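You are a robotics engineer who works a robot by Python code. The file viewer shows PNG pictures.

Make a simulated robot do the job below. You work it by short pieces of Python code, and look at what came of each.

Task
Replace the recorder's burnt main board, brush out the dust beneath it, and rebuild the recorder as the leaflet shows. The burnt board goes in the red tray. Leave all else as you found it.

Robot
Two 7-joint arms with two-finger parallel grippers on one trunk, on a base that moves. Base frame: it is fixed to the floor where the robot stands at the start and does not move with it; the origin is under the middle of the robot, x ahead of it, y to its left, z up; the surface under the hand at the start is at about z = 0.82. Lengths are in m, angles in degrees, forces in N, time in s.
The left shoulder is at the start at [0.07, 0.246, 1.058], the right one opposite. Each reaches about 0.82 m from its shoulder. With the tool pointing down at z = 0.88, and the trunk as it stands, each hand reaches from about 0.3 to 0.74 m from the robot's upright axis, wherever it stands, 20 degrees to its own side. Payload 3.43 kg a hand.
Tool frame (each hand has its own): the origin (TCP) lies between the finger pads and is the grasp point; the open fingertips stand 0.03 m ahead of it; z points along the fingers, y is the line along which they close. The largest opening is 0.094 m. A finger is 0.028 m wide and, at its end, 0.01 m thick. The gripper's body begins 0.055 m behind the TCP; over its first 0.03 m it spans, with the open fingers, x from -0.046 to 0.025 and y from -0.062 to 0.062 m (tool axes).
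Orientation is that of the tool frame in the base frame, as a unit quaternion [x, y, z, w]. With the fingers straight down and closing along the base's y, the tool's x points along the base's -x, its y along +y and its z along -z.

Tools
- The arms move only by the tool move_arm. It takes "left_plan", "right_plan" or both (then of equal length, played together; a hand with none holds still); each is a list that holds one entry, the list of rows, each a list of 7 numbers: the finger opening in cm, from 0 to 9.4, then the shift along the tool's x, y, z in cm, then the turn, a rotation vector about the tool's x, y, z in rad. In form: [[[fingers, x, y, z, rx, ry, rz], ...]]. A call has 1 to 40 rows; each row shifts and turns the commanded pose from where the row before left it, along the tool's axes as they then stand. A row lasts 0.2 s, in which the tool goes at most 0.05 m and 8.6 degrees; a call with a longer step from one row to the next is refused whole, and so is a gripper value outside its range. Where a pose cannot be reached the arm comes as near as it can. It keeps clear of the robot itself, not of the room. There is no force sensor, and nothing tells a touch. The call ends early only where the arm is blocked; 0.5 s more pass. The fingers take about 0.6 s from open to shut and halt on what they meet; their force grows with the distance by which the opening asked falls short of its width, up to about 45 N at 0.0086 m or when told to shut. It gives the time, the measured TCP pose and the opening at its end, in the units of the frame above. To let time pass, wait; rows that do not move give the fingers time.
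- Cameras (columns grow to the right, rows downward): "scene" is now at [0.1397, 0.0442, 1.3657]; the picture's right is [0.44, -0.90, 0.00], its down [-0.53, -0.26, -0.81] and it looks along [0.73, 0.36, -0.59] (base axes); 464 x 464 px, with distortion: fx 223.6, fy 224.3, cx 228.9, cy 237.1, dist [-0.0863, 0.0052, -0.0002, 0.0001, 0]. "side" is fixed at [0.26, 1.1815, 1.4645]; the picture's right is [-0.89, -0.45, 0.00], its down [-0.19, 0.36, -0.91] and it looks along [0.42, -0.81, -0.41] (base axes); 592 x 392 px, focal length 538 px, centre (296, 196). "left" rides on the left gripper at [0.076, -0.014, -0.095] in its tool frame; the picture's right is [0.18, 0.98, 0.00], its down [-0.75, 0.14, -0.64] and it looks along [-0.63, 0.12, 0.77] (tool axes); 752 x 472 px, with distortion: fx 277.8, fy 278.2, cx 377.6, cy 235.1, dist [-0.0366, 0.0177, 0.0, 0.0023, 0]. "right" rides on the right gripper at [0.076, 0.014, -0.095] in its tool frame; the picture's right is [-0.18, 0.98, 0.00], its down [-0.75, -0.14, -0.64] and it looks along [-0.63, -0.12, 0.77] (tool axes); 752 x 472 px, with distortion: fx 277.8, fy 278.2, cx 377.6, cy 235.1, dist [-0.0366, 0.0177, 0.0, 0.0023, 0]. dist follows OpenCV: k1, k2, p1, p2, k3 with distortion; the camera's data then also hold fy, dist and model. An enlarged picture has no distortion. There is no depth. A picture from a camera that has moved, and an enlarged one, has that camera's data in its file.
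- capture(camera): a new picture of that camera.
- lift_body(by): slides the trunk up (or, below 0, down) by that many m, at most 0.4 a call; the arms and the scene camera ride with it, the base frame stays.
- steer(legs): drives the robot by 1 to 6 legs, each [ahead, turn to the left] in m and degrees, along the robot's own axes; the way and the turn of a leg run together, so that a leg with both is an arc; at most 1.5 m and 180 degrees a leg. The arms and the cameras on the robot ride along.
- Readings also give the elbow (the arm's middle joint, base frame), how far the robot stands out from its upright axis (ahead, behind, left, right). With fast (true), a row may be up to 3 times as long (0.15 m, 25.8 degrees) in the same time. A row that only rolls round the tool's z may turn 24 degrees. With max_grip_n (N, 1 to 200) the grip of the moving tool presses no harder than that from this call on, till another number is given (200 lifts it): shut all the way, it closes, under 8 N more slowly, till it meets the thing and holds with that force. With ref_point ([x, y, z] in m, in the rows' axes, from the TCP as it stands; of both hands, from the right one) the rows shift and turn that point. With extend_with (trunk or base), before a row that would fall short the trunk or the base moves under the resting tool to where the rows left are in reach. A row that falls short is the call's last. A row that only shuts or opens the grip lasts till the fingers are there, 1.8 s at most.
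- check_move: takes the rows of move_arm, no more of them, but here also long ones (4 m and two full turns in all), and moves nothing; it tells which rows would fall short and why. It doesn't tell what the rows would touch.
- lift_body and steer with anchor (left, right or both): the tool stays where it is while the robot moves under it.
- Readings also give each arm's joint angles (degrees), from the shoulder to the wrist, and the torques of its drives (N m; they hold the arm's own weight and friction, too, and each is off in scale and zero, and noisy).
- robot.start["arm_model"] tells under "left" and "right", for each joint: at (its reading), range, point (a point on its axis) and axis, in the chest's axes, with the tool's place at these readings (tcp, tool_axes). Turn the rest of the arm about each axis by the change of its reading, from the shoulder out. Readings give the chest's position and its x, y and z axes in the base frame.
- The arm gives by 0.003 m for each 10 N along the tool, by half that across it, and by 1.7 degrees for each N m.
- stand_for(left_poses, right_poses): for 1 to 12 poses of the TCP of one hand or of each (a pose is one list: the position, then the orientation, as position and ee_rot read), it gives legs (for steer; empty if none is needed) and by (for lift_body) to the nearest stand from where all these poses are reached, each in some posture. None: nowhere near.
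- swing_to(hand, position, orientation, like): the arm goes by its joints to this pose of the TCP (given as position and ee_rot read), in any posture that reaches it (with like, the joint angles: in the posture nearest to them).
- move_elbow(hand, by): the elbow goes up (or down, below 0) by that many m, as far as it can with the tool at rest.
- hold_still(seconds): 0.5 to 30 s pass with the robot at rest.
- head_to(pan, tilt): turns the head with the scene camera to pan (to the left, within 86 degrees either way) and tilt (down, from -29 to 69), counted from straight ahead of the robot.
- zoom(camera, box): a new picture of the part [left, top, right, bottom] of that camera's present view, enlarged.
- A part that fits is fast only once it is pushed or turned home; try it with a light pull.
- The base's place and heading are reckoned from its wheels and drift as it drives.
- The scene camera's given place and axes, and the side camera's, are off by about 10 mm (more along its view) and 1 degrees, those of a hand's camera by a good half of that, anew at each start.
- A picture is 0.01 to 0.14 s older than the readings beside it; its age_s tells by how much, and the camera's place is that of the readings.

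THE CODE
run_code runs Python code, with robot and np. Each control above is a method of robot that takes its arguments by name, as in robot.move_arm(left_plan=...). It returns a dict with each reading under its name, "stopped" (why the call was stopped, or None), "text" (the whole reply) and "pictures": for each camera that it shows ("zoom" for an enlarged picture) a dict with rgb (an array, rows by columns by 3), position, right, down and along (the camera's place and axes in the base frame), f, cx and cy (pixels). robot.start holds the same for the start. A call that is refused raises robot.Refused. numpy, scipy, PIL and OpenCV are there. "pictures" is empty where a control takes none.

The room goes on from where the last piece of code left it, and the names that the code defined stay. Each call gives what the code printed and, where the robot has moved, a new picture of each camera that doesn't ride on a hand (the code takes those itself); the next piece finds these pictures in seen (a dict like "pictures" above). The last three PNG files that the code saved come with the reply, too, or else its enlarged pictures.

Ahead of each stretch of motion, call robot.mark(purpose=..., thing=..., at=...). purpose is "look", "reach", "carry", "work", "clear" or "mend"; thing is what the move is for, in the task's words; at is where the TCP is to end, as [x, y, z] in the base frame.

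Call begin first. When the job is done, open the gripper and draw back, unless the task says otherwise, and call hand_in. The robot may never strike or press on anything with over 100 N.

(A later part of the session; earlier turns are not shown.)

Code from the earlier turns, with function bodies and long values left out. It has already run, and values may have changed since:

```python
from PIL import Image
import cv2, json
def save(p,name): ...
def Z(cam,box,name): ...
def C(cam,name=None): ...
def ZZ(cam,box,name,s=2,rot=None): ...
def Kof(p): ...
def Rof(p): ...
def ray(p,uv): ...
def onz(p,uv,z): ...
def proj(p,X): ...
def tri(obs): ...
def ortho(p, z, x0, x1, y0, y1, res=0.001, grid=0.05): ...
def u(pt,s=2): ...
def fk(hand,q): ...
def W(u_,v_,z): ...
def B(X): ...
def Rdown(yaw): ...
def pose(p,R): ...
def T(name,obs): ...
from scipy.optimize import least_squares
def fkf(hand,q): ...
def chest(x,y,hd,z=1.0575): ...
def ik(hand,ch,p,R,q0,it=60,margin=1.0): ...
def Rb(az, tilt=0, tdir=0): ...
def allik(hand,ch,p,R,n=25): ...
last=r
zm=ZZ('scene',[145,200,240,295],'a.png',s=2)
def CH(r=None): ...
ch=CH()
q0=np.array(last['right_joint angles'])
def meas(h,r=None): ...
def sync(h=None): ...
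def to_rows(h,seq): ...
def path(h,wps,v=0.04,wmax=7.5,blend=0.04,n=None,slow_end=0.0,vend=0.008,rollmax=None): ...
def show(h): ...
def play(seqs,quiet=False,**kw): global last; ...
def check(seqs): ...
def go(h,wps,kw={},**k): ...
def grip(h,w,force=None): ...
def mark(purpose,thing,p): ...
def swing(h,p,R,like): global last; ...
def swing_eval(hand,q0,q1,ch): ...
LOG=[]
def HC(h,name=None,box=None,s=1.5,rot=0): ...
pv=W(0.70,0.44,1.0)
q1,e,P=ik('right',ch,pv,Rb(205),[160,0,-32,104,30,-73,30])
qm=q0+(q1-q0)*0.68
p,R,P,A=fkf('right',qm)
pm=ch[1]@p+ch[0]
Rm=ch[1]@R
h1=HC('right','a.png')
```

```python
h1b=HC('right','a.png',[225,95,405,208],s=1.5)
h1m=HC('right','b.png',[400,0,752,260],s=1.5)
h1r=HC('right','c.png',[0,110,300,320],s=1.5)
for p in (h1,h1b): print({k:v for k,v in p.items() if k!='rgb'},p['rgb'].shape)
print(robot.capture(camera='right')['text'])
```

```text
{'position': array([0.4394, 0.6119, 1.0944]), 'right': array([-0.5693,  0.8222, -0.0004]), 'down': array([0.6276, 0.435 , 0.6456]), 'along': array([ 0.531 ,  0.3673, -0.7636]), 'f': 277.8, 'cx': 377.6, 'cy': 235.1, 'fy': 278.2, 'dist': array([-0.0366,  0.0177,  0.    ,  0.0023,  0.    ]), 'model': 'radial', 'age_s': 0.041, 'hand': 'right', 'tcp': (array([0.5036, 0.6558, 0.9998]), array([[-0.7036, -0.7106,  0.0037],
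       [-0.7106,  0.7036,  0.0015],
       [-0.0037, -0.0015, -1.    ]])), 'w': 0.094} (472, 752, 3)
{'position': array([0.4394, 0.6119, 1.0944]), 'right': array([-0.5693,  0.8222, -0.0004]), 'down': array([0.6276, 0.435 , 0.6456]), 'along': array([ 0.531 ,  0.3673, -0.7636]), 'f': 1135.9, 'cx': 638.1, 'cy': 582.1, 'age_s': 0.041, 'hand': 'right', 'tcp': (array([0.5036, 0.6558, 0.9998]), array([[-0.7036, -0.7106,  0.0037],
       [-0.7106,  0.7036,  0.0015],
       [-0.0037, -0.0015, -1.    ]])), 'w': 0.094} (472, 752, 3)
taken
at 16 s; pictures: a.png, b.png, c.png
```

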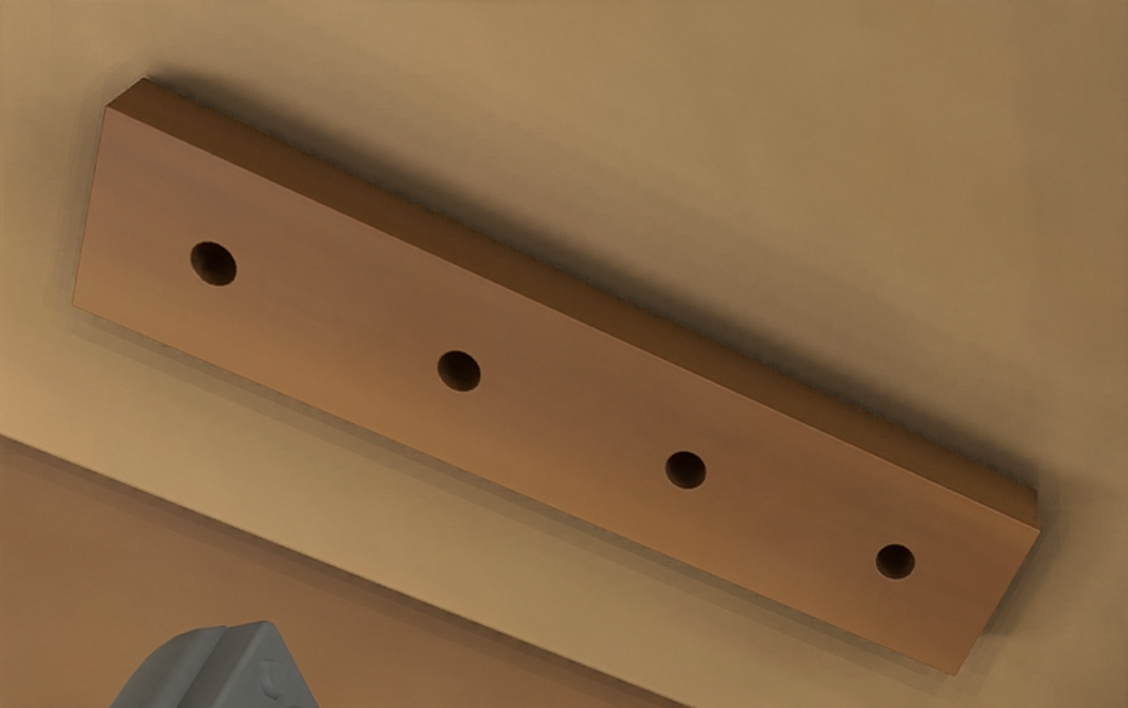

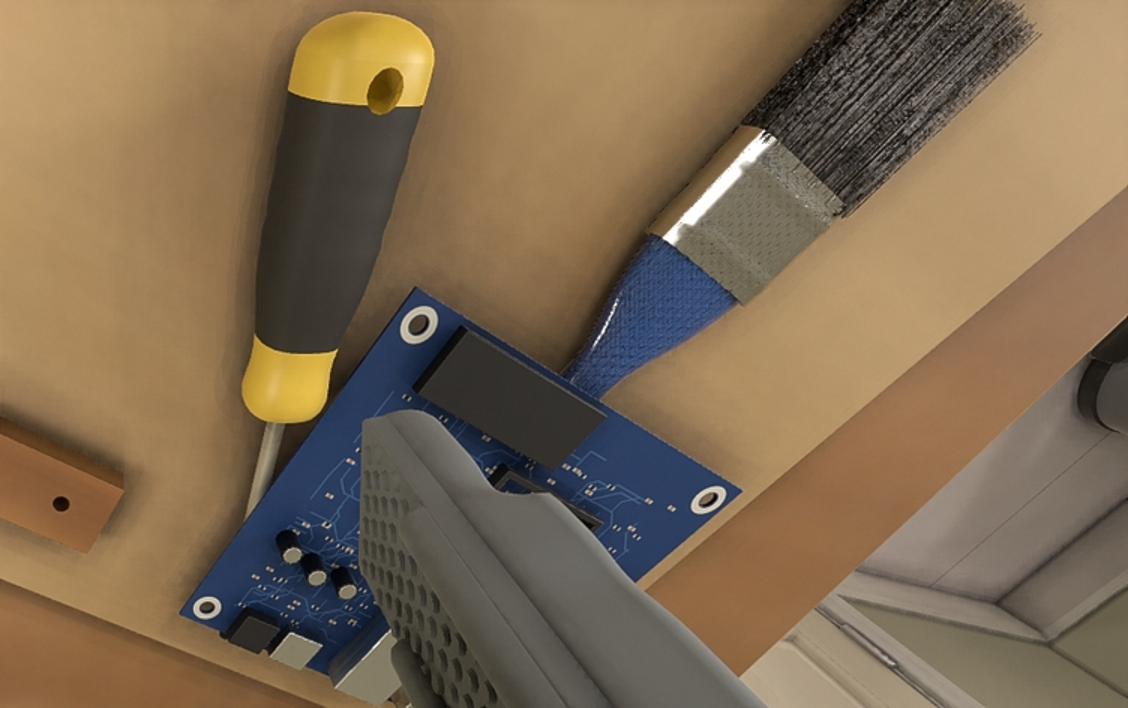

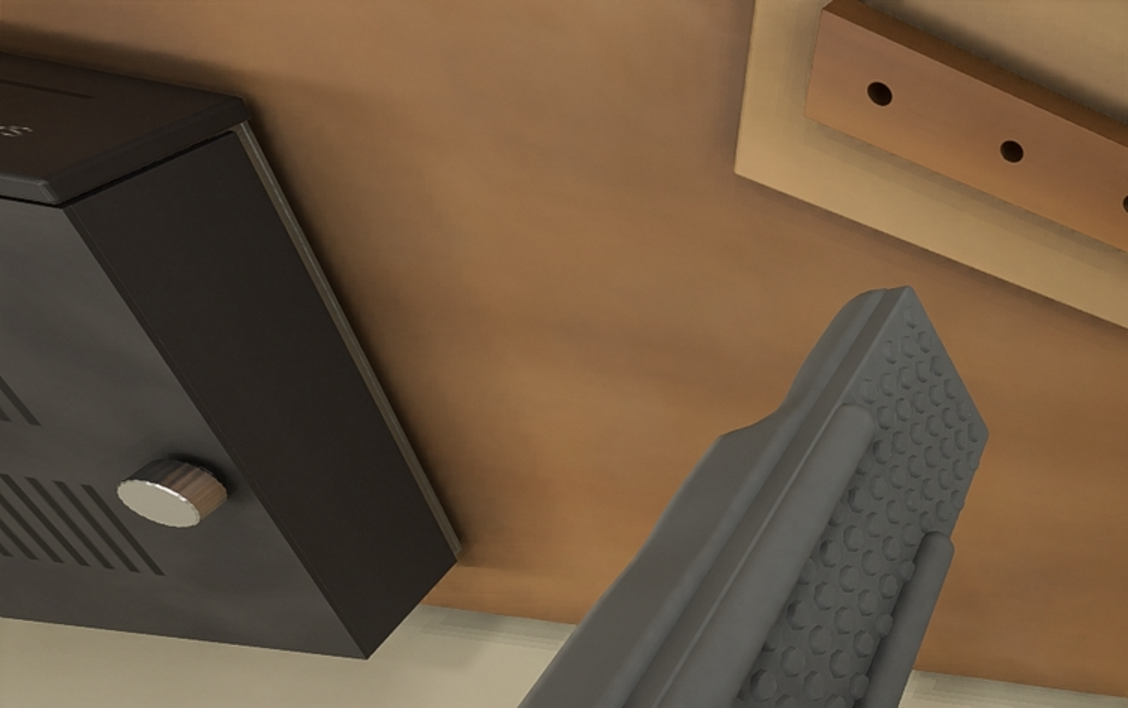

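```python
def toolproj(p,X):
    t,R=p['tcp']; return proj(p,np.array(X).reshape(-1,3)@R.T+t)
tips=[[0.014,-0.047,0.03],[-0.014,-0.047,0.03],[0.014,0.047,0.03],[-0.014,0.047,0.03]]
print(toolproj(h1,tips)*1.5)
t,R=h1['tcp']; print(R.T@(h1['position']-t), R.T@Rof(h1))
f1=HC('right','a.png',[215,180,341,259],s=1.5)
f2=HC('right','b.png',[450,135,600,260],s=1.5)
print(toolproj(f1,tips[:2])*1.5,toolproj(f2,tips[2:])*1.5)
# board plane from rectangle
hs=[u(x) for x in [(525,490),(243,334),(472,168),(745,298)]]
v=ray(zm,hs)
d1=np.cross(np.cross(v[0],v[1]),np.cross(v[3],v[2])); d2=np.cross(np.cross(v[0],v[3]),np.cross(v[1],v[2]))
d1/=np.linalg.norm(d1); d2/=np.linalg.norm(d2); n=np.cross(d1,d2); print(B(d1),B(d2),B(n/np.linalg.norm(n)),d1@d2)
for z in (0.83,0.845,0.86):
    a=B(onz(h1m,[u(x,1.5) for x in [(419,325),(709,499),(207,607)]],z)); b=B(onz(zm,[hs[0],hs[1],hs[3]],z))
    print(z,a[:,:2].ravel(),b[:,:2].ravel(),np.linalg.norm(a[0]-a[1]),np.linalg.norm(a[0]-a[2]),np.linalg.norm(b[0]-b[1]),np.linalg.norm(b[0]-b[2]))
```

```text
[[423.2604 280.0703]
 [452.0532 342.7664]
 [703.2672 231.8182]
 [701.5863 304.9426]]
[ 0.076   0.0146 -0.0949] [[-0.1836 -0.7531 -0.6318]
 [ 0.983  -0.141  -0.1177]
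 [-0.0004 -0.6427  0.7662]]
[[605.7571  65.6961]
 [777.5625 434.4961]] [[244.0899 114.5831]
 [236.8963 388.5129]]
[-0.2328 -0.9725 -0.0097] [ 0.9689 -0.2471  0.0144] [-0.0164 -0.006   0.9998] 0.014653149773132246
0.83 [0.6759 0.5515 0.7073 0.6994 0.8089 0.5236] [0.6853 0.5609 0.7186 0.6959 0.8071 0.5312] 0.15121256565676686 0.13587765488618742 0.1390475694549934 0.12529588430190677
0.845 [0.6729 0.5441 0.7026 0.6836 0.7984 0.5178] [0.6727 0.5527 0.705  0.6839 0.7909 0.5239] 0.14263394052495315 0.12816901334574554 0.13507931690205408 0.12172008851703495
0.86 [0.67   0.5367 0.6979 0.6678 0.7879 0.512 ] [0.66   0.5445 0.6914 0.6718 0.7748 0.5165] 0.1340553153931397 0.12046037180530376 0.13111106434911482 0.1181442927321631
at 16 s; pictures: a.png, b.png
```

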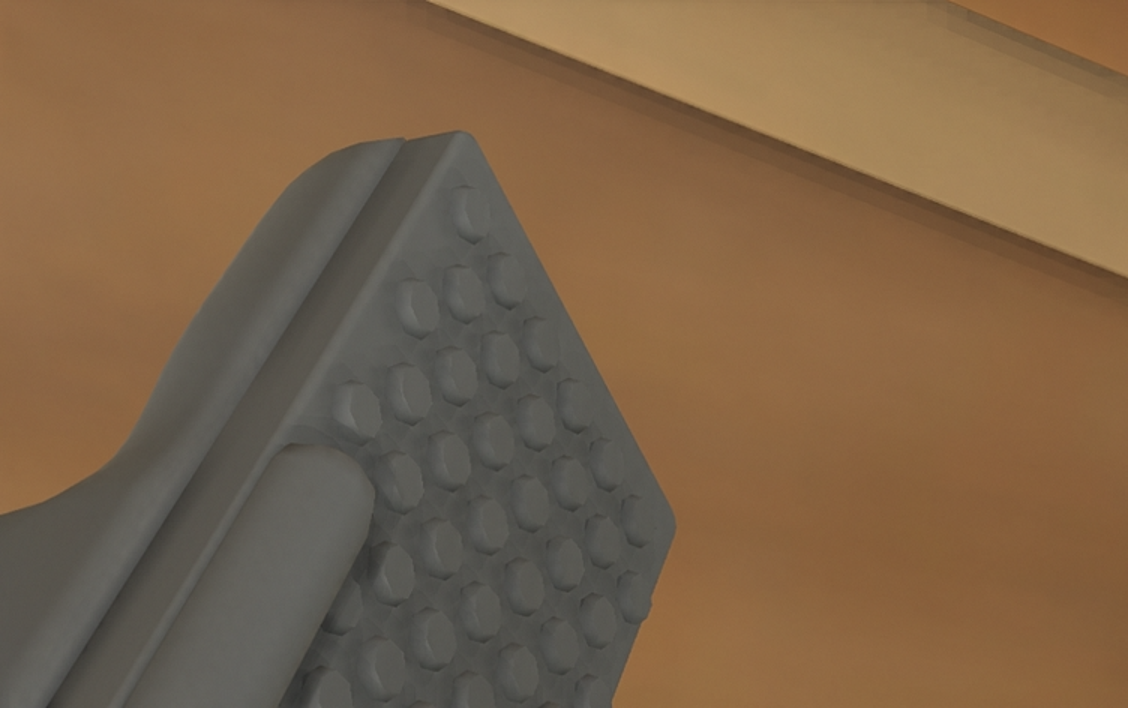

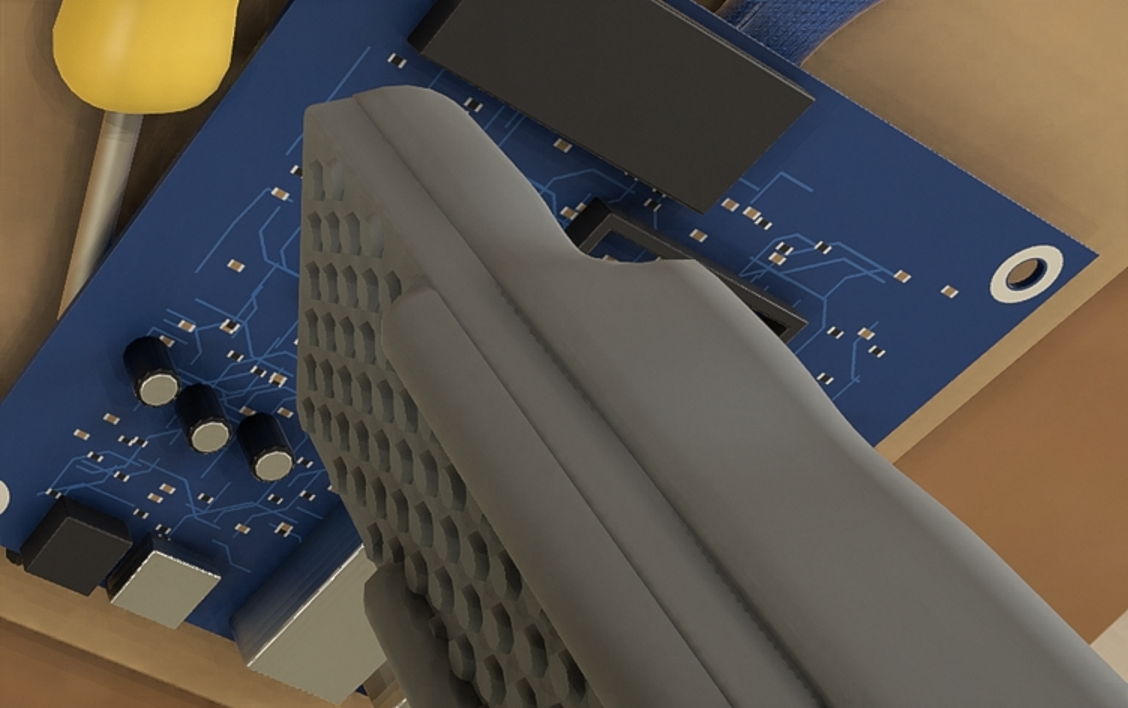

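```python
mark("reach","left thumb screw",W(0.895,0.144,0.91))
sq=path('right',[(W(0.865,0.175,0.975),Rb(150),5.0)])
print(check({'right':sq}))
play({'right':sq})
h2=HC('right','a.png')
```

```text
every row is in reach
right at [0.8663 0.1752 0.9737] err mm [ 1.3  0.2 -1.3] deg [0.1  0.21 0.06] w 0.0503 q [155.7, 22.0, -66.9, 88.2, 36.8, -74.9, 42.3] elb [0.55 0.22 1.29] tq [7.63, -10.8, -1.09, -6.86, -0.16, 0.05, 0.11] cz 1.0579
at 19 s; pictures: scene, side, a.png
```

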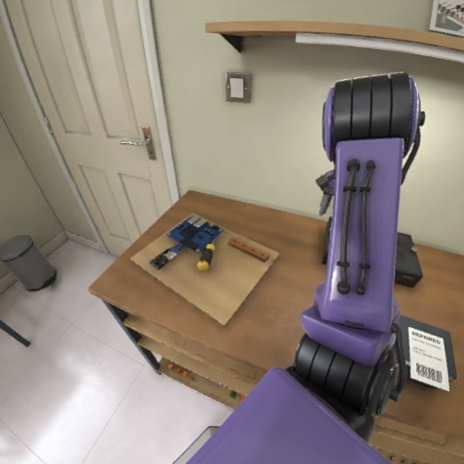

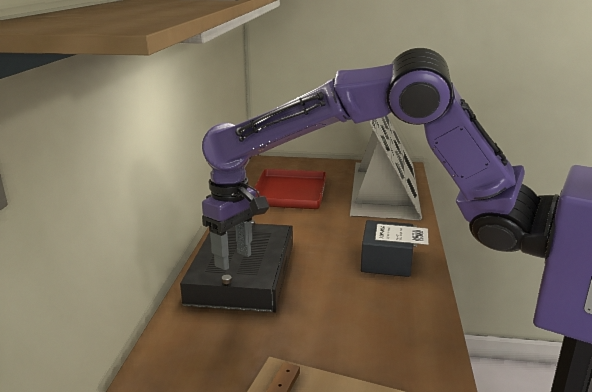

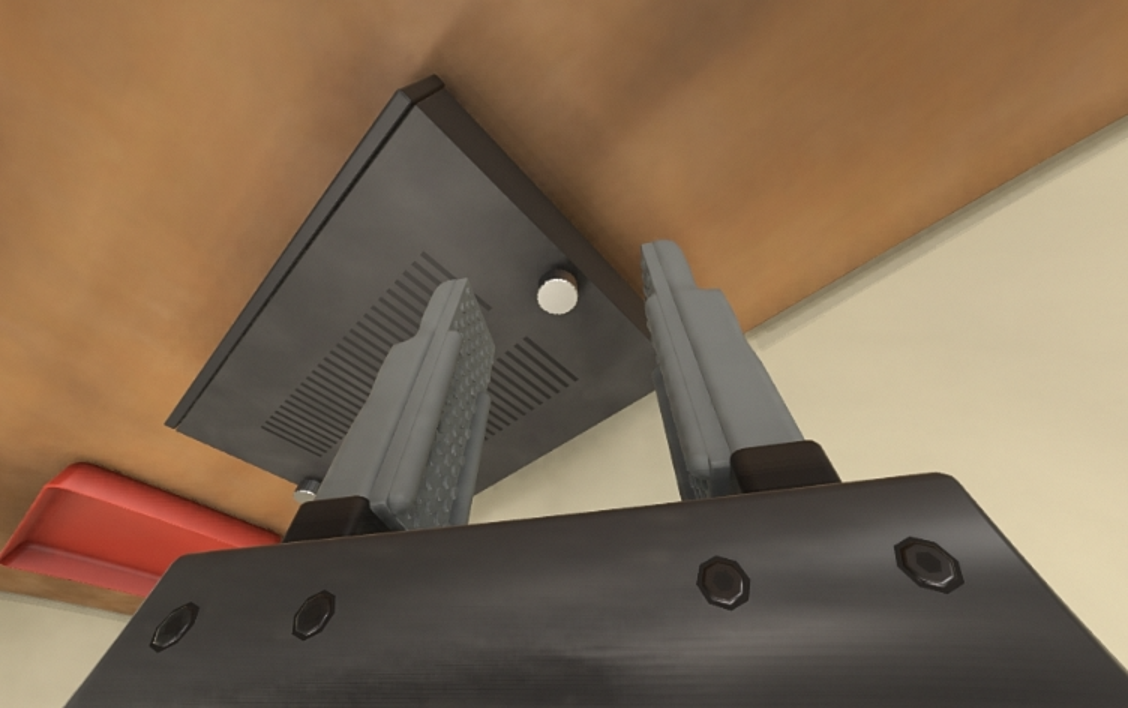

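```python
def HZ(h,c,half,name=None,s=1.5):
    # c: pixel in the 1.5x full picture
    x,y=c[0]/1.5,c[1]/1.5; hw=half; hh=half*472/752
    x=min(max(x,hw),752-hw); y=min(max(y,hh),472-hh)
    return HC(h,name,[x-hw,y-hh,x+hw,y+hh],s=s)
h2a=HZ('right',(545,300),95,'a.png')
h2b=HZ('right',(430,130),63,'b.png')
h2c=HZ('right',(250,440),80,'c.png')
h1c=None
```

```text
at 19 s; pictures: a.png, b.png, c.png
```

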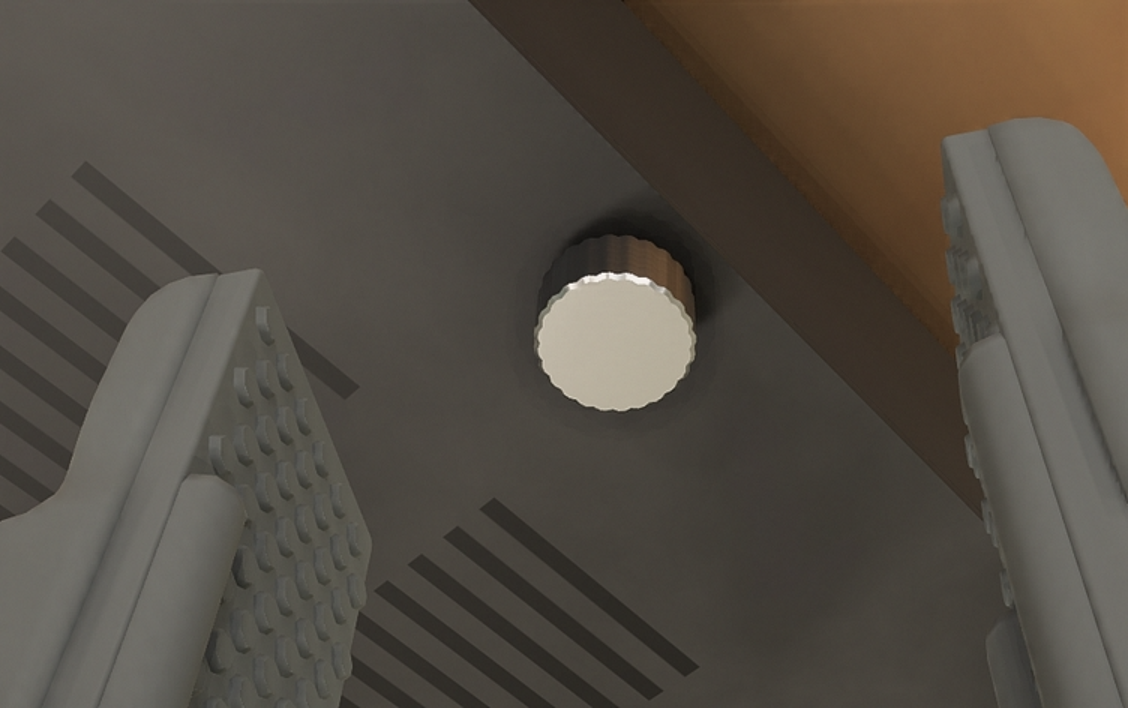

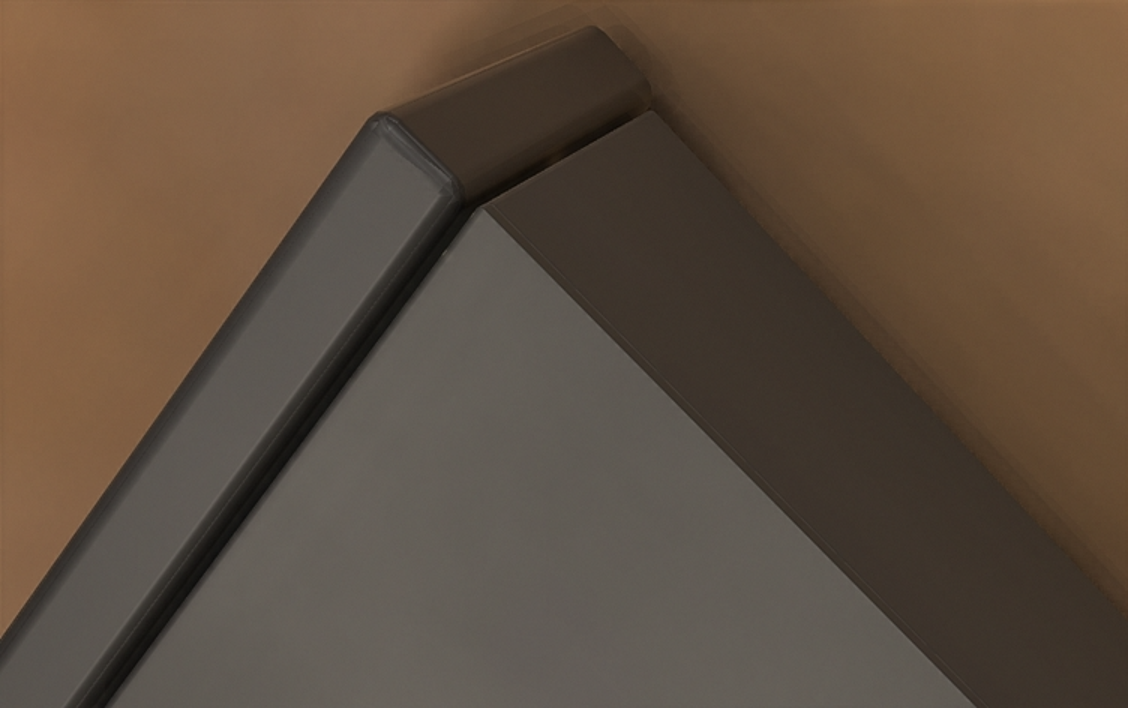

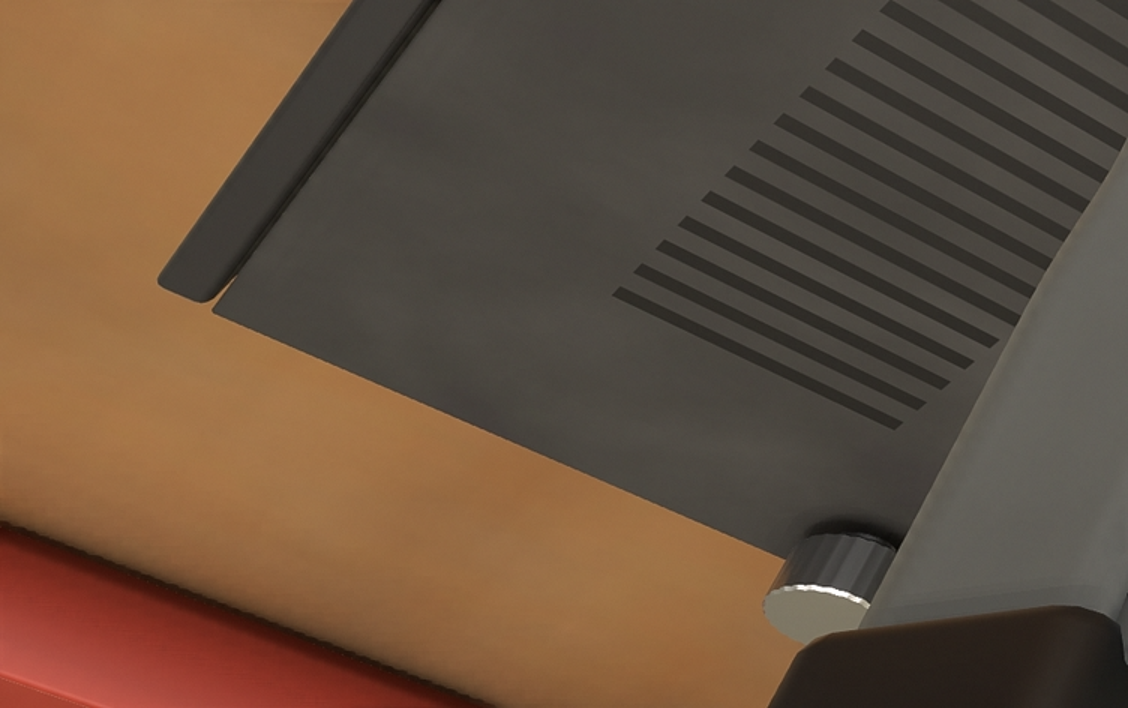

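```python
OBS=[]
def ob(p,name,uv,s=1.5,sig=1.0): OBS.append(dict(p=p,name=name,uv=np.array(u(uv,s)),sig=sig))
for n_,uv in {'SL':(616,346),'vFL_f':(85,161),'vFL_b':(360,387),'vBL_f':(494,498),'vBL_b':(700,667)}.items(): ob(h2a,n_,uv)
ob(h2b,'cFL',(482,206)); ob(h2b,'cFLb',(652,109))
ob(h2c,'cFR',(212,312)); ob(h2c,'vFR_f',(612,294)); ob(h2c,'vFR_b',(895,430))
for n_,uv in {'SL':(159,503),'cFL':(63,207),'cFLb':(233,130),'cBL':(366,658),'vFL_b':(41,423),'vBL_f':(94,485),'vBL_b':(164,574)}.items(): ob(h1r,n_,uv)
for n_,uv in {'H1':(214,263),'H2':(459,371),'H3':(686,470),'H4':(895,562)}.items(): ob(h1b,n_,uv)
CAL={'left':np.zeros(6),'right':np.zeros(6)}   # shift in tool axes, turn in camera axes
def cal(p,c=None,dp=None):
    q=dict(p); c=CAL[p['hand']] if c is None else c
    Rt=p['tcp'][1]; R=Rof(p)@cv2.Rodrigues(np.array(c[3:],float))[0]; o=p['position']+Rt@c[:3]
    if dp is not None:
        Q=cv2.Rodrigues(np.array(dp[3:],float))[0]; t=p['tcp'][0]; R=Q@R; o=t+Q@(o-t)+dp[:3]
    q['position']=o; q['right'],q['down'],q['along']=R.T; return q
def fastproj(q,X):
    R=np.stack([q['right'],q['down'],q['along']],1); c=(np.atleast_2d(X)-q['position'])@R; x=c[:,0]/c[:,2]; y=c[:,1]/c[:,2]
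    d=q.get('dist')
    if d is not None:
        r2=x*x+y*y; rad=1+d[0]*r2+d[1]*r2*r2; x,y=x*rad+2*d[2]*x*y+d[3]*(r2+2*x*x), y*rad+d[2]*(r2+2*y*y)+2*d[3]*x*y
    return np.c_[x*q['f']+q['cx'],y*q.get('fy',q['f'])+q['cy']]
PT={}
def BA(hand='right',obs=None,fixcal=False,sp=0.0003,sr=0.1,verbose=True,extra=None):
    obs=[o for o in (obs or OBS) if o['p']['hand']==hand]
    key=lambda p: tuple(np.round(np.r_[p['position'],p['along']],4))
    names=[n for n in dict.fromkeys(o['name'] for o in obs) if len({key(o['p']) for o in obs if o['name']==n})>1]
    obs=[o for o in obs if o['name'] in names]; keys=list(dict.fromkeys(key(o['p']) for o in obs))
    X0=np.array([tri([(cal(o['p']),o['uv']) for o in obs if o['name']==n])[0] for n in names])
    pics={}
    for o in obs: pics.setdefault(id(o['p']),[]).append(o)
    def res(x):
        c=CAL[hand] if fixcal else x[:6]; X=x[6:6+3*len(names)].reshape(-1,3); D=x[6+3*len(names):].reshape(-1,6); r=[]
        for L in pics.values():
            p=L[0]['p']; q=cal(p,c,D[keys.index(key(p))])
            e=fastproj(q,X[[names.index(o['name']) for o in L]])-np.array([o['uv'] for o in L])
            r.append((e/np.array([o['sig'] for o in L])[:,None]).ravel())
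        r+= [x[:3]/0.005,x[3:6]/np.radians(0.7),(D[:,:3]/sp).ravel(),(D[:,3:]/np.radians(sr)).ravel()]
        if extra: r.append(np.array(extra(dict(zip(names,X)))))
        return np.concatenate(r)
    x0=np.r_[CAL[hand],X0.ravel(),np.zeros(6*len(keys))]
    s=least_squares(res,x0,x_scale=0.001,loss='soft_l1',f_scale=2.0)
    if not fixcal: CAL[hand]=s.x[:6].copy()
    cov=np.linalg.inv(s.jac.T@s.jac); sd=np.sqrt(np.diag(cov))
    for i,n in enumerate(names): PT[n]=s.x[6+3*i:9+3*i].copy()
    D=s.x[6+3*len(names):].reshape(-1,6)
    if verbose:
        print('cal mm',(s.x[:3]*1000).round(2),'+-',(sd[:3]*1000).round(2),'deg',np.degrees(s.x[3:6]).round(2),'+-',np.degrees(sd[3:6]).round(2))
        for i,n in enumerate(names): print(' ',n,B(PT[n]),(sd[6+3*i:9+3*i]*1000).round(1))
        ol=[o for L in pics.values() for o in L]; e=s.fun[:2*len(ol)].reshape(-1,2)
        print('rms',np.sqrt((e**2).mean()).round(2),'worst',[(ol[i]['name'],keys.index(key(ol[i]['p'])),e[i].round(1)) for i in np.argsort(-np.abs(e).max(1))[:3]])
        print('pose corr',np.c_[D[:,:3]*1000,np.degrees(D[:,3:])].round(2))
    return dict(zip(keys,D))
BA();
```

```text
cal mm [ 0.93  1.2  -0.01] +- [4.08 4.21 5.  ] deg [ 0.08 -0.01  0.19] +- [0.48 0.43 0.49]
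  SL [0.8808 0.1596 0.91  ] [5.9 4.  6.1]
  vFL_b [0.8703 0.1256 0.897 ] [5.9 3.8 6.3]
  vBL_f [0.8942 0.1262 0.8969] [6.4 4.  6.4]
  vBL_b [0.9344 0.1282 0.8986] [7.3 4.5 6.5]
  cFL [0.7912 0.1689 0.896 ] [4.3 3.1 6.1]
  cFLb [0.7916 0.1687 0.8499] [4.3 3.1 6.5]
rms 0.41 worst [('vBL_f', 1, array([-0.9, -1.3])), ('vBL_f', 0, array([0.8, 0. ])), ('vFL_b', 1, array([0.4, 0.5]))]
pose corr [[ 0.    0.    0.01 -0.    0.    0.01]
 [-0.   -0.   -0.01  0.01  0.   -0.01]]
at 19 s; pictures: none, as the robot has not moved
```

```python
sq=path('right',[(W(0.882,0.160,0.958),Rb(38),3.4)],wmax=8.3,v=0.04)
print(len(sq),check({'right':sq}))
play({'right':sq})
h3=HC('right','a.png')
def HP(h,X,half,name=None,s=1.5):
    p=HC(h); c=fastproj(cal(p),X)[0]; return HZ(h,c*1.5,half,name,s)
h3a=HP('right',PT['SL'],95,'b.png')
```

```text
17 every row is in reach
right at [0.8823 0.1603 0.9576] err mm [ 0.3  0.3 -0.4] deg [0.   0.   0.11] w 0.035 q [138.9, 21.9, -75.7, 84.3, 60.7, -81.5, 142.5] elb [0.58 0.27 1.25] tq [8.26, -10.0, -4.06, -5.31, -0.17, 0.24, 0.14] cz 1.0575
at 22 s; pictures: scene, side, a.png, b.png
```

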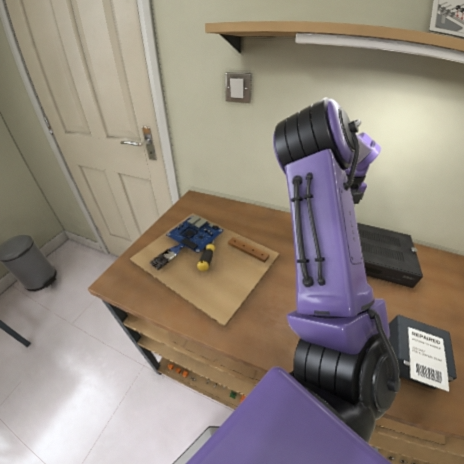

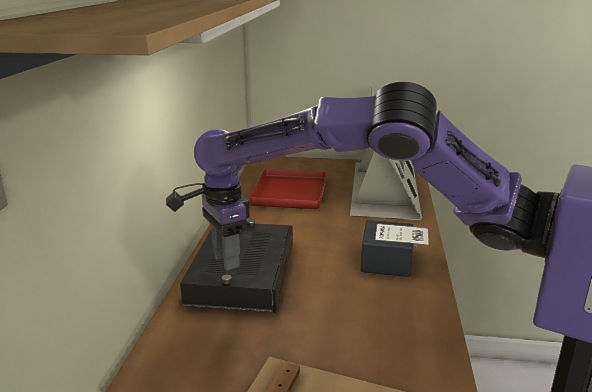

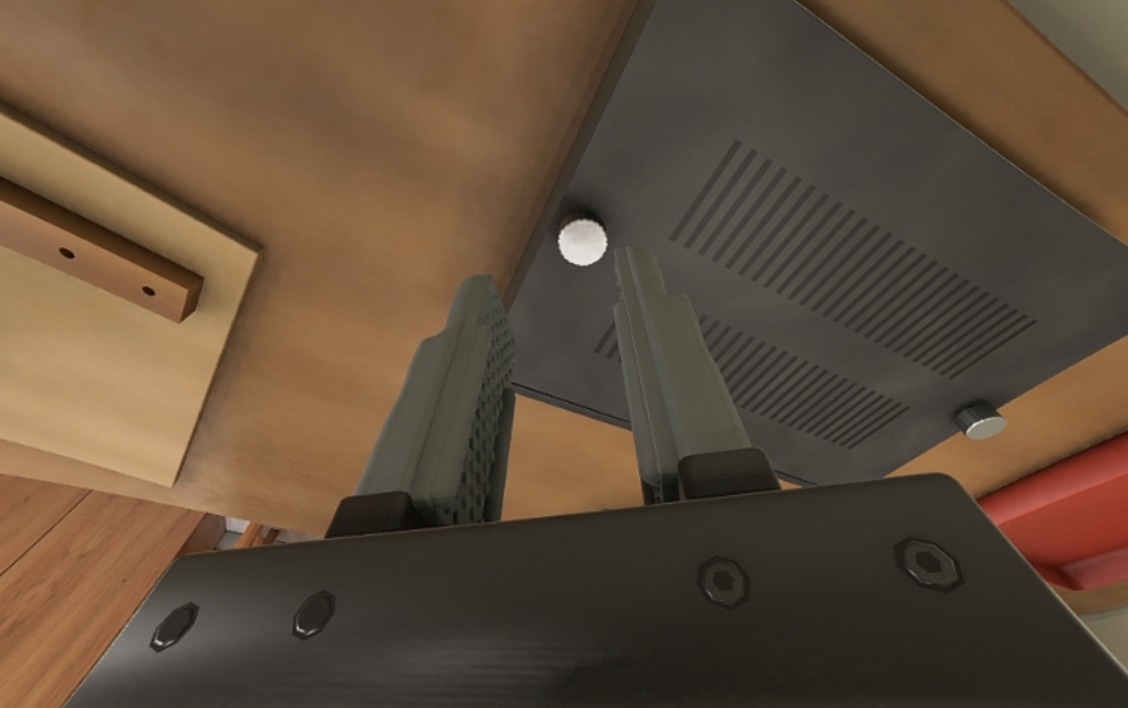

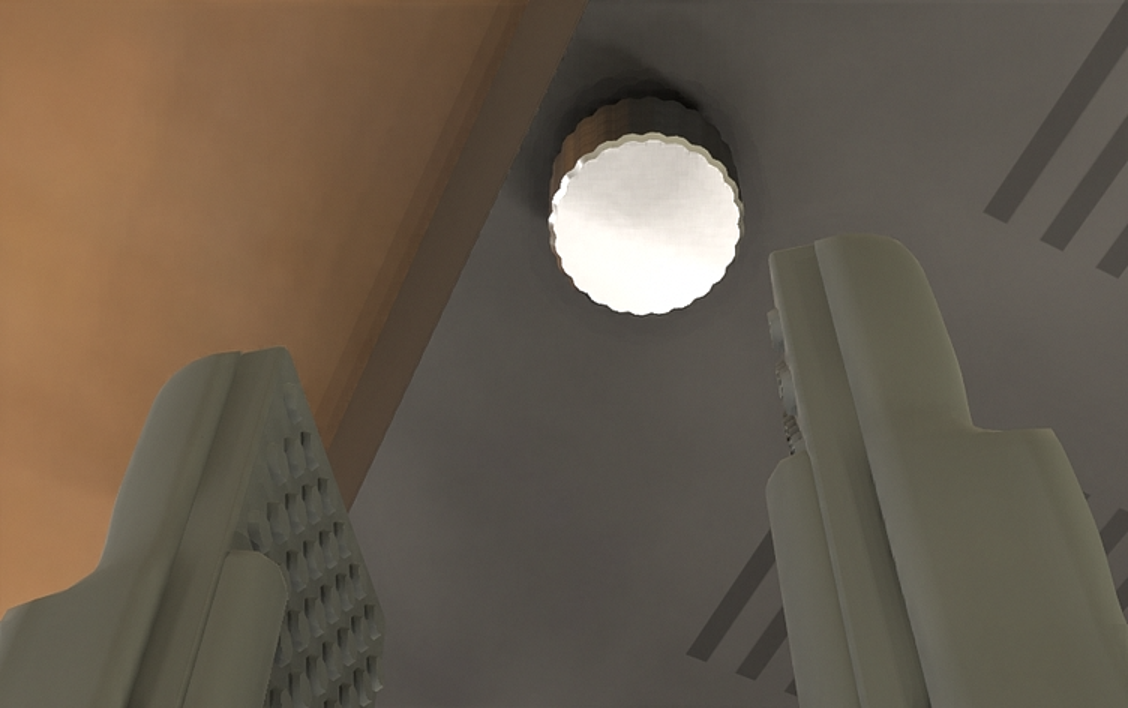

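```python
h3b=HZ('right',(930,370),110,'a.png')
h3c=HZ('right',(140,280),100,'b.png')
h3d=HZ('right',(730,190),63,'c.png')
```

```text
at 22 s; pictures: a.png, b.png, c.png
```

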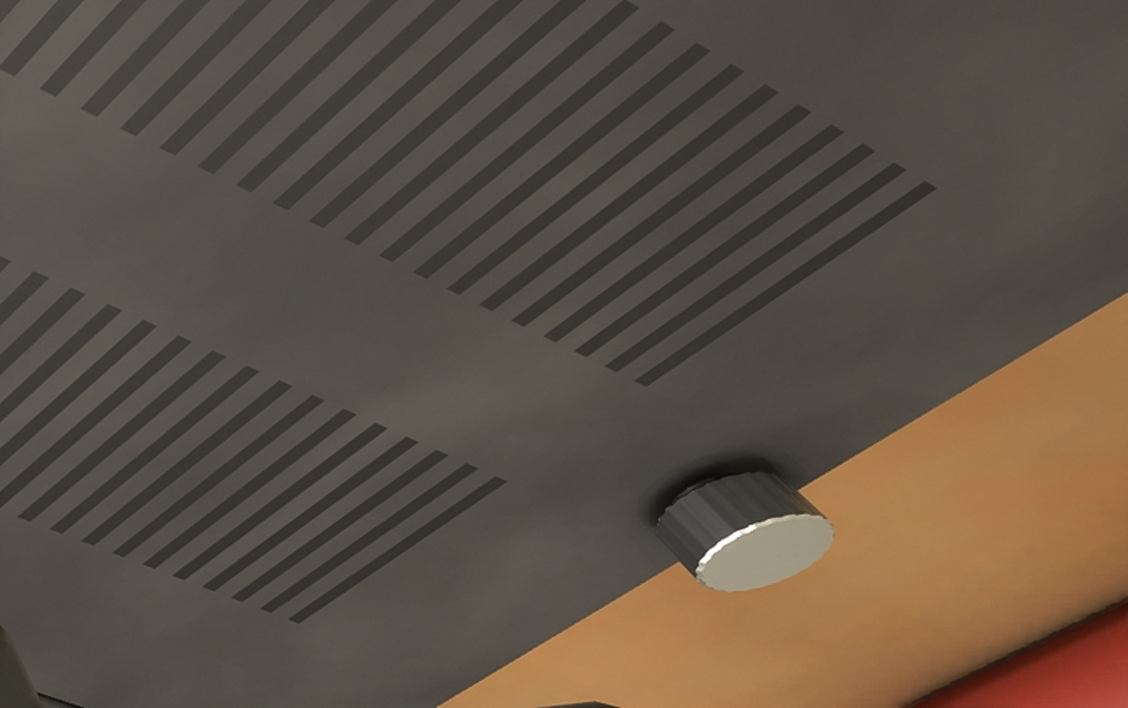

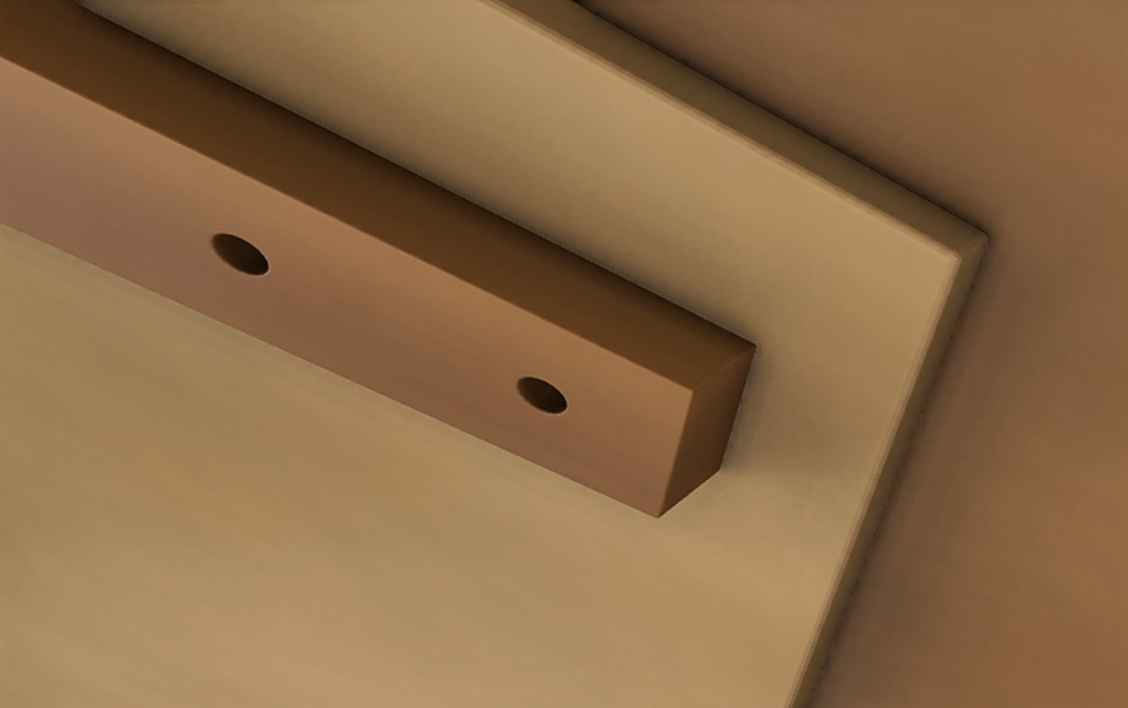

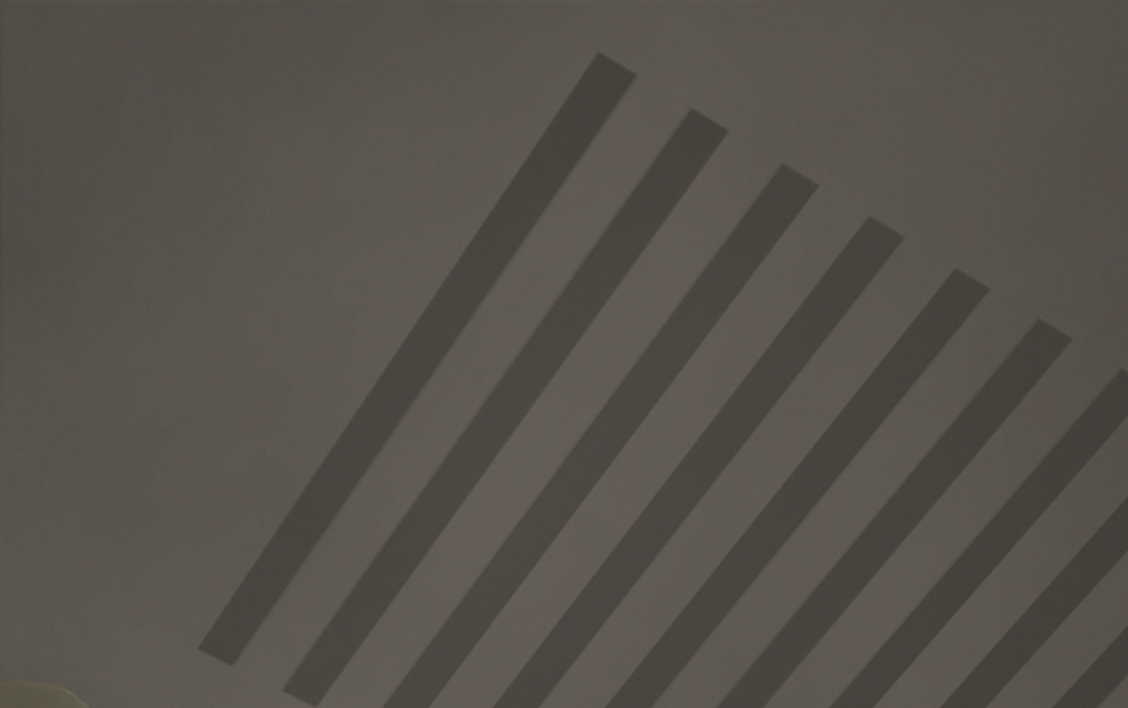

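```python
ob(h3a,'SL',(647,228)); ob(h3a,'vFL_f',(687,656))
ob(h3d,'vBL_b',(599,52)); ob(h3d,'vBL_f',(198,649))
ob(h3b,'vFR_b',(507,482)); ob(h3b,'vFR_f',(299,623)); ob(h3b,'SR',(767,553)); ob(h3b,'vBR_f',(646,386)); ob(h3b,'vBR_b',(937,187))
ob(h2c,'SR',(818,619),sig=3)
ob(h3c,'H1',(542,395)); ob(h3c,'H2',(240,254)); ob(h3c,'blkBR',(693,390)); ob(h3c,'blkFR',(659,518)); ob(h3c,'matBR',(959,258),sig=2)
ob(h1b,'blkFR',(106,106)); ob(h1b,'blkBR',(73,304)); ob(h1r,'matBR',(737,172),sig=2)
BA();
def fing(p,uv,y):
    q=cal(p); t,R=p['tcp']; o=R.T@(q['position']-t); d=R.T@ray(q,u(uv,1.5))[0]; return o,d
# near inner corner of the -y finger at three openings
for p,uv in ((f1,(465,129)),(h2a,(262,268)),(h3a,(288,347))):
    o,d=fing(p,uv,0); s=(0.03-o[2])/d[2]; print(p['w'],o+s*d)
for p,uv in ((f2,(305,105)),(h2a,(943,138)),(h3a,(769,252))):
    o,d=fing(p,uv,0); s=(0.03-o[2])/d[2]; print(p['w'],o+s*d)
for p,uv in ((f1,(677,522)),(h2a,(372,545)),(h3a,(385,630)),(f2,(298,418))):
    o,d=fing(p,uv,0); s=(0.03-o[2])/d[2]; print('far',p['w'],o+s*d)
```

```text
cal mm [-7.85  1.63 -0.08] +- [0.73 0.4  5.  ] deg [ 0.56 -0.55  0.83] +- [0.2  0.13 0.13]
  SL [0.8886 0.1536 0.9048] [0.4 0.3 5.1]
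  vFL_f [0.8346 0.1187 0.8923] [0.3 0.5 5.1]
  vFL_b [0.877  0.1193 0.892 ] [0.6 0.6 5.1]
  vBL_f [0.901  0.1199 0.8925] [0.5 0.4 5.1]
  vBL_b [0.9432 0.1206 0.8926] [0.6 0.5 5.1]
  cFL [0.7966 0.1647 0.8916] [0.4 0.4 5. ]
  cFLb [0.7967 0.1649 0.8449] [0.4 0.4 5.1]
  vFR_f [ 0.8375 -0.0639  0.8926] [1.  1.9 5.3]
  vFR_b [ 0.8797 -0.0627  0.8931] [1.2 1.8 5.3]
  H1 [0.7387 0.3455 0.857 ] [0.5 0.4 5. ]
  H2 [0.7468 0.3796 0.857 ] [0.6 0.4 5. ]
  SR [ 0.8918 -0.1001  0.9036] [1.5 2.6 5.3]
  blkBR [0.7494 0.3257 0.8568] [0.5 0.4 5. ]
  blkFR [0.7205 0.3323 0.8568] [0.5 0.4 5.1]
  matBR [0.7785 0.2986 0.8422] [0.8 0.5 5.1]
rms 0.39 worst [('vBL_f', 1, array([-2.1, -0.6])), ('vBL_b', 1, array([1.2, 0.3])), ('SR', 0, array([ 0.3, -0.8]))]
pose corr [[ 0.04  0.03 -0.01  0.01  0.01  0.01]
 [-0.02 -0.03  0.1  -0.03 -0.03 -0.04]
 [-0.03 -0.   -0.1  -0.02 -0.03  0.01]]
0.094 [ 0.0065 -0.0555  0.03  ]
0.0503 [ 0.007  -0.0303  0.03  ]
0.035 [ 0.0068 -0.0221  0.03  ]
0.094 [0.0068 0.0529 0.03  ]
0.0503 [0.0072 0.0286 0.03  ]
0.035 [0.0072 0.0198 0.03  ]
far 0.094 [-0.0246 -0.0553  0.03  ]
far 0.0503 [-0.0245 -0.0304  0.03  ]
far 0.035 [-0.025  -0.0226  0.03  ]
far 0.094 [-0.0254  0.0531  0.03  ]
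at 22 s; pictures: none, as the robot has not moved
```

```python
import inspect
PRI={'right':(np.array([0,0,0.0143]),np.array([0.008,0.008,0.0003])),'left':(np.zeros(3),np.array([0.008,0.008,0.008]))}
def BA(hand='right',obs=None,fixcal=False,sp=0.0003,sr=0.1,verbose=True,extra=None,only=None):
    obs=[o for o in (obs or OBS) if o['p']['hand']==hand]
    key=lambda p: tuple(np.round(np.r_[p['position'],p['along']],4))
    names=[n for n in dict.fromkeys(o['name'] for o in obs) if len({key(o['p']) for o in obs if o['name']==n})>1]
    obs=[o for o in obs if o['name'] in names]; keys=list(dict.fromkeys(key(o['p']) for o in obs))
    X0=np.array([tri([(cal(o['p']),o['uv']) for o in obs if o['name']==n])[0] for n in names])
    pics={}
    for o in obs: pics.setdefault(id(o['p']),[]).append(o)
    def res(x):
        c=CAL[hand] if fixcal else x[:6]; X=x[6:6+3*len(names)].reshape(-1,3); D=x[6+3*len(names):].reshape(-1,6); r=[]
        for L in pics.values():
            p=L[0]['p']; q=cal(p,c,D[keys.index(key(p))])
            e=fastproj(q,X[[names.index(o['name']) for o in L]])-np.array([o['uv'] for o in L])
            r.append((e/np.array([o['sig'] for o in L])[:,None]).ravel())
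        r+= [(x[:3]-PRI[hand][0])/PRI[hand][1],x[3:6]/np.radians(1.0),(D[:,:3]/sp).ravel(),(D[:,3:]/np.radians(sr)).ravel()]
        if extra: r.append(np.array(extra(dict(zip(names,X)))))
        return np.concatenate(r)
    x0=np.r_[CAL[hand],X0.ravel(),np.zeros(6*len(keys))]
    s=least_squares(res,x0,x_scale=0.001,loss='soft_l1',f_scale=2.0)
    if not fixcal: CAL[hand]=s.x[:6].copy()
    cov=np.linalg.inv(s.jac.T@s.jac); sd=np.sqrt(np.diag(cov))
    for i,n in enumerate(names): PT[n]=s.x[6+3*i:9+3*i].copy()
    D=s.x[6+3*len(names):].reshape(-1,6)
    if verbose:
        print('cal mm',(CAL[hand][:3]*1000).round(2),'+-',(sd[:3]*1000).round(2),'deg',np.degrees(CAL[hand][3:6]).round(2),'+-',np.degrees(sd[3:6]).round(2))
        for i,n in enumerate(names):
            if only is None or n in only: print(' ',n,B(PT[n]),(sd[6+3*i:9+3*i]*1000).round(1))
        ol=[o for L in pics.values() for o in L]; e=s.fun[:2*len(ol)].reshape(-1,2)
        print('rms',np.sqrt((e**2).mean()).round(2),'worst',[(ol[i]['name'],keys.index(key(ol[i]['p'])),e[i].round(1)) for i in np.argsort(-np.abs(e).max(1))[:3]])
        print('pose corr max mm/deg',np.abs(D[:,:3]*1000).max().round(2),np.degrees(np.abs(D[:,3:])).max().round(2))
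    return dict(zip(keys,D))
CAL['right'][2]=0.0143
BA();
def PZ(p,uv,z,s=1.5): return B(onz(cal(p),np.array([u(x,s) for x in np.array(uv).reshape(-1,2)]),z))
zt=PT['SL'][2]
a=PZ(h3a,[(549,222),(744,222)],zt-0.001); print('head dia',np.linalg.norm(a[0]-a[1]))
for z in (0.878,0.880,0.882): print(z,np.linalg.norm(PZ(h3a,(645,97),z)[:2]-B(PT['SL'])[:2]))
print('bench back edge',PZ(h3,[(1007,0),(1127,115)],0.822),PZ(h2,[(745,335),(1127,113)],0.822))
```

```text
cal mm [-8.06  1.63 14.3 ] +- [0.74 0.4  0.3 ] deg [ 0.58 -0.59  0.86] +- [0.2  0.13 0.13]
  SL [0.8885 0.1536 0.8905] [0.4 0.3 1. ]
  vFL_f [0.8345 0.1188 0.878 ] [0.3 0.5 1.2]
  vFL_b [0.8769 0.1192 0.8777] [0.6 0.6 1.2]
  vBL_f [0.9008 0.1199 0.8781] [0.5 0.4 1.1]
  vBL_b [0.943  0.1205 0.8782] [0.6 0.5 1.2]
  cFL [0.7966 0.1647 0.8773] [0.4 0.4 0.8]
  cFLb [0.7967 0.1649 0.8306] [0.5 0.4 1. ]
  vFR_f [ 0.8373 -0.0638  0.8782] [1.  1.9 1.7]
  vFR_b [ 0.8794 -0.0626  0.8787] [1.2 1.8 1.7]
  H1 [0.7388 0.3455 0.8426] [0.5 0.4 0.9]
  H2 [0.7469 0.3795 0.8427] [0.6 0.5 0.9]
  SR [ 0.8916 -0.1     0.8893] [1.5 2.6 1.9]
  blkBR [0.7495 0.3257 0.8425] [0.5 0.4 0.9]
  blkFR [0.7206 0.3323 0.8425] [0.5 0.5 0.9]
  matBR [0.7786 0.2986 0.8279] [0.8 0.5 1.1]
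rms 0.38 worst [('vBL_f', 1, array([-2.1, -0.6])), ('vBL_b', 1, array([1.2, 0.3])), ('SR', 0, array([ 0.3, -0.8]))]
pose corr max mm/deg 0.11 0.04
head dia 0.01900273512953785
0.878 0.00812910676215361
0.88 0.008876110779944992
0.882 0.0096237079123602
bench back edge [[ 1.0282  0.034   0.822 ]
 [ 1.0272 -0.0568  0.822 ]] [[1.0284 0.2021 0.822 ]
 [1.0257 0.4029 0.822 ]]
at 22 s; pictures: none, as the robot has not moved
```

```python
SL=PT['SL'].copy()
pg=SL+[0,0,0.9108-SL[2]]
mark("reach","left thumb screw",pg)
go('right',[(pg+[0,0,0.018],Rb(22),3.2),(pg,Rb(18),3.2)],v=0.025,slow_end=0.01,vend=0.007)
h4=HP('right',SL,95,'a.png')
print(fastproj(cal(h4),SL)*1.5)
```

```text
right at [0.8895 0.1534 0.9104] err mm [ 1.  -0.1 -0.4] deg [ 0.12  0.23 -0.02] w 0.032 q [132.7, 25.4, -73.9, 84.3, 65.3, -77.2, 157.5] elb [0.6  0.27 1.22] tq [8.36, -8.96, -4.45, -5.05, -0.08, 0.18, 0.11] cz 1.0574
[[565.6655 354.8666]]
at 24 s; pictures: scene, side, a.png
```

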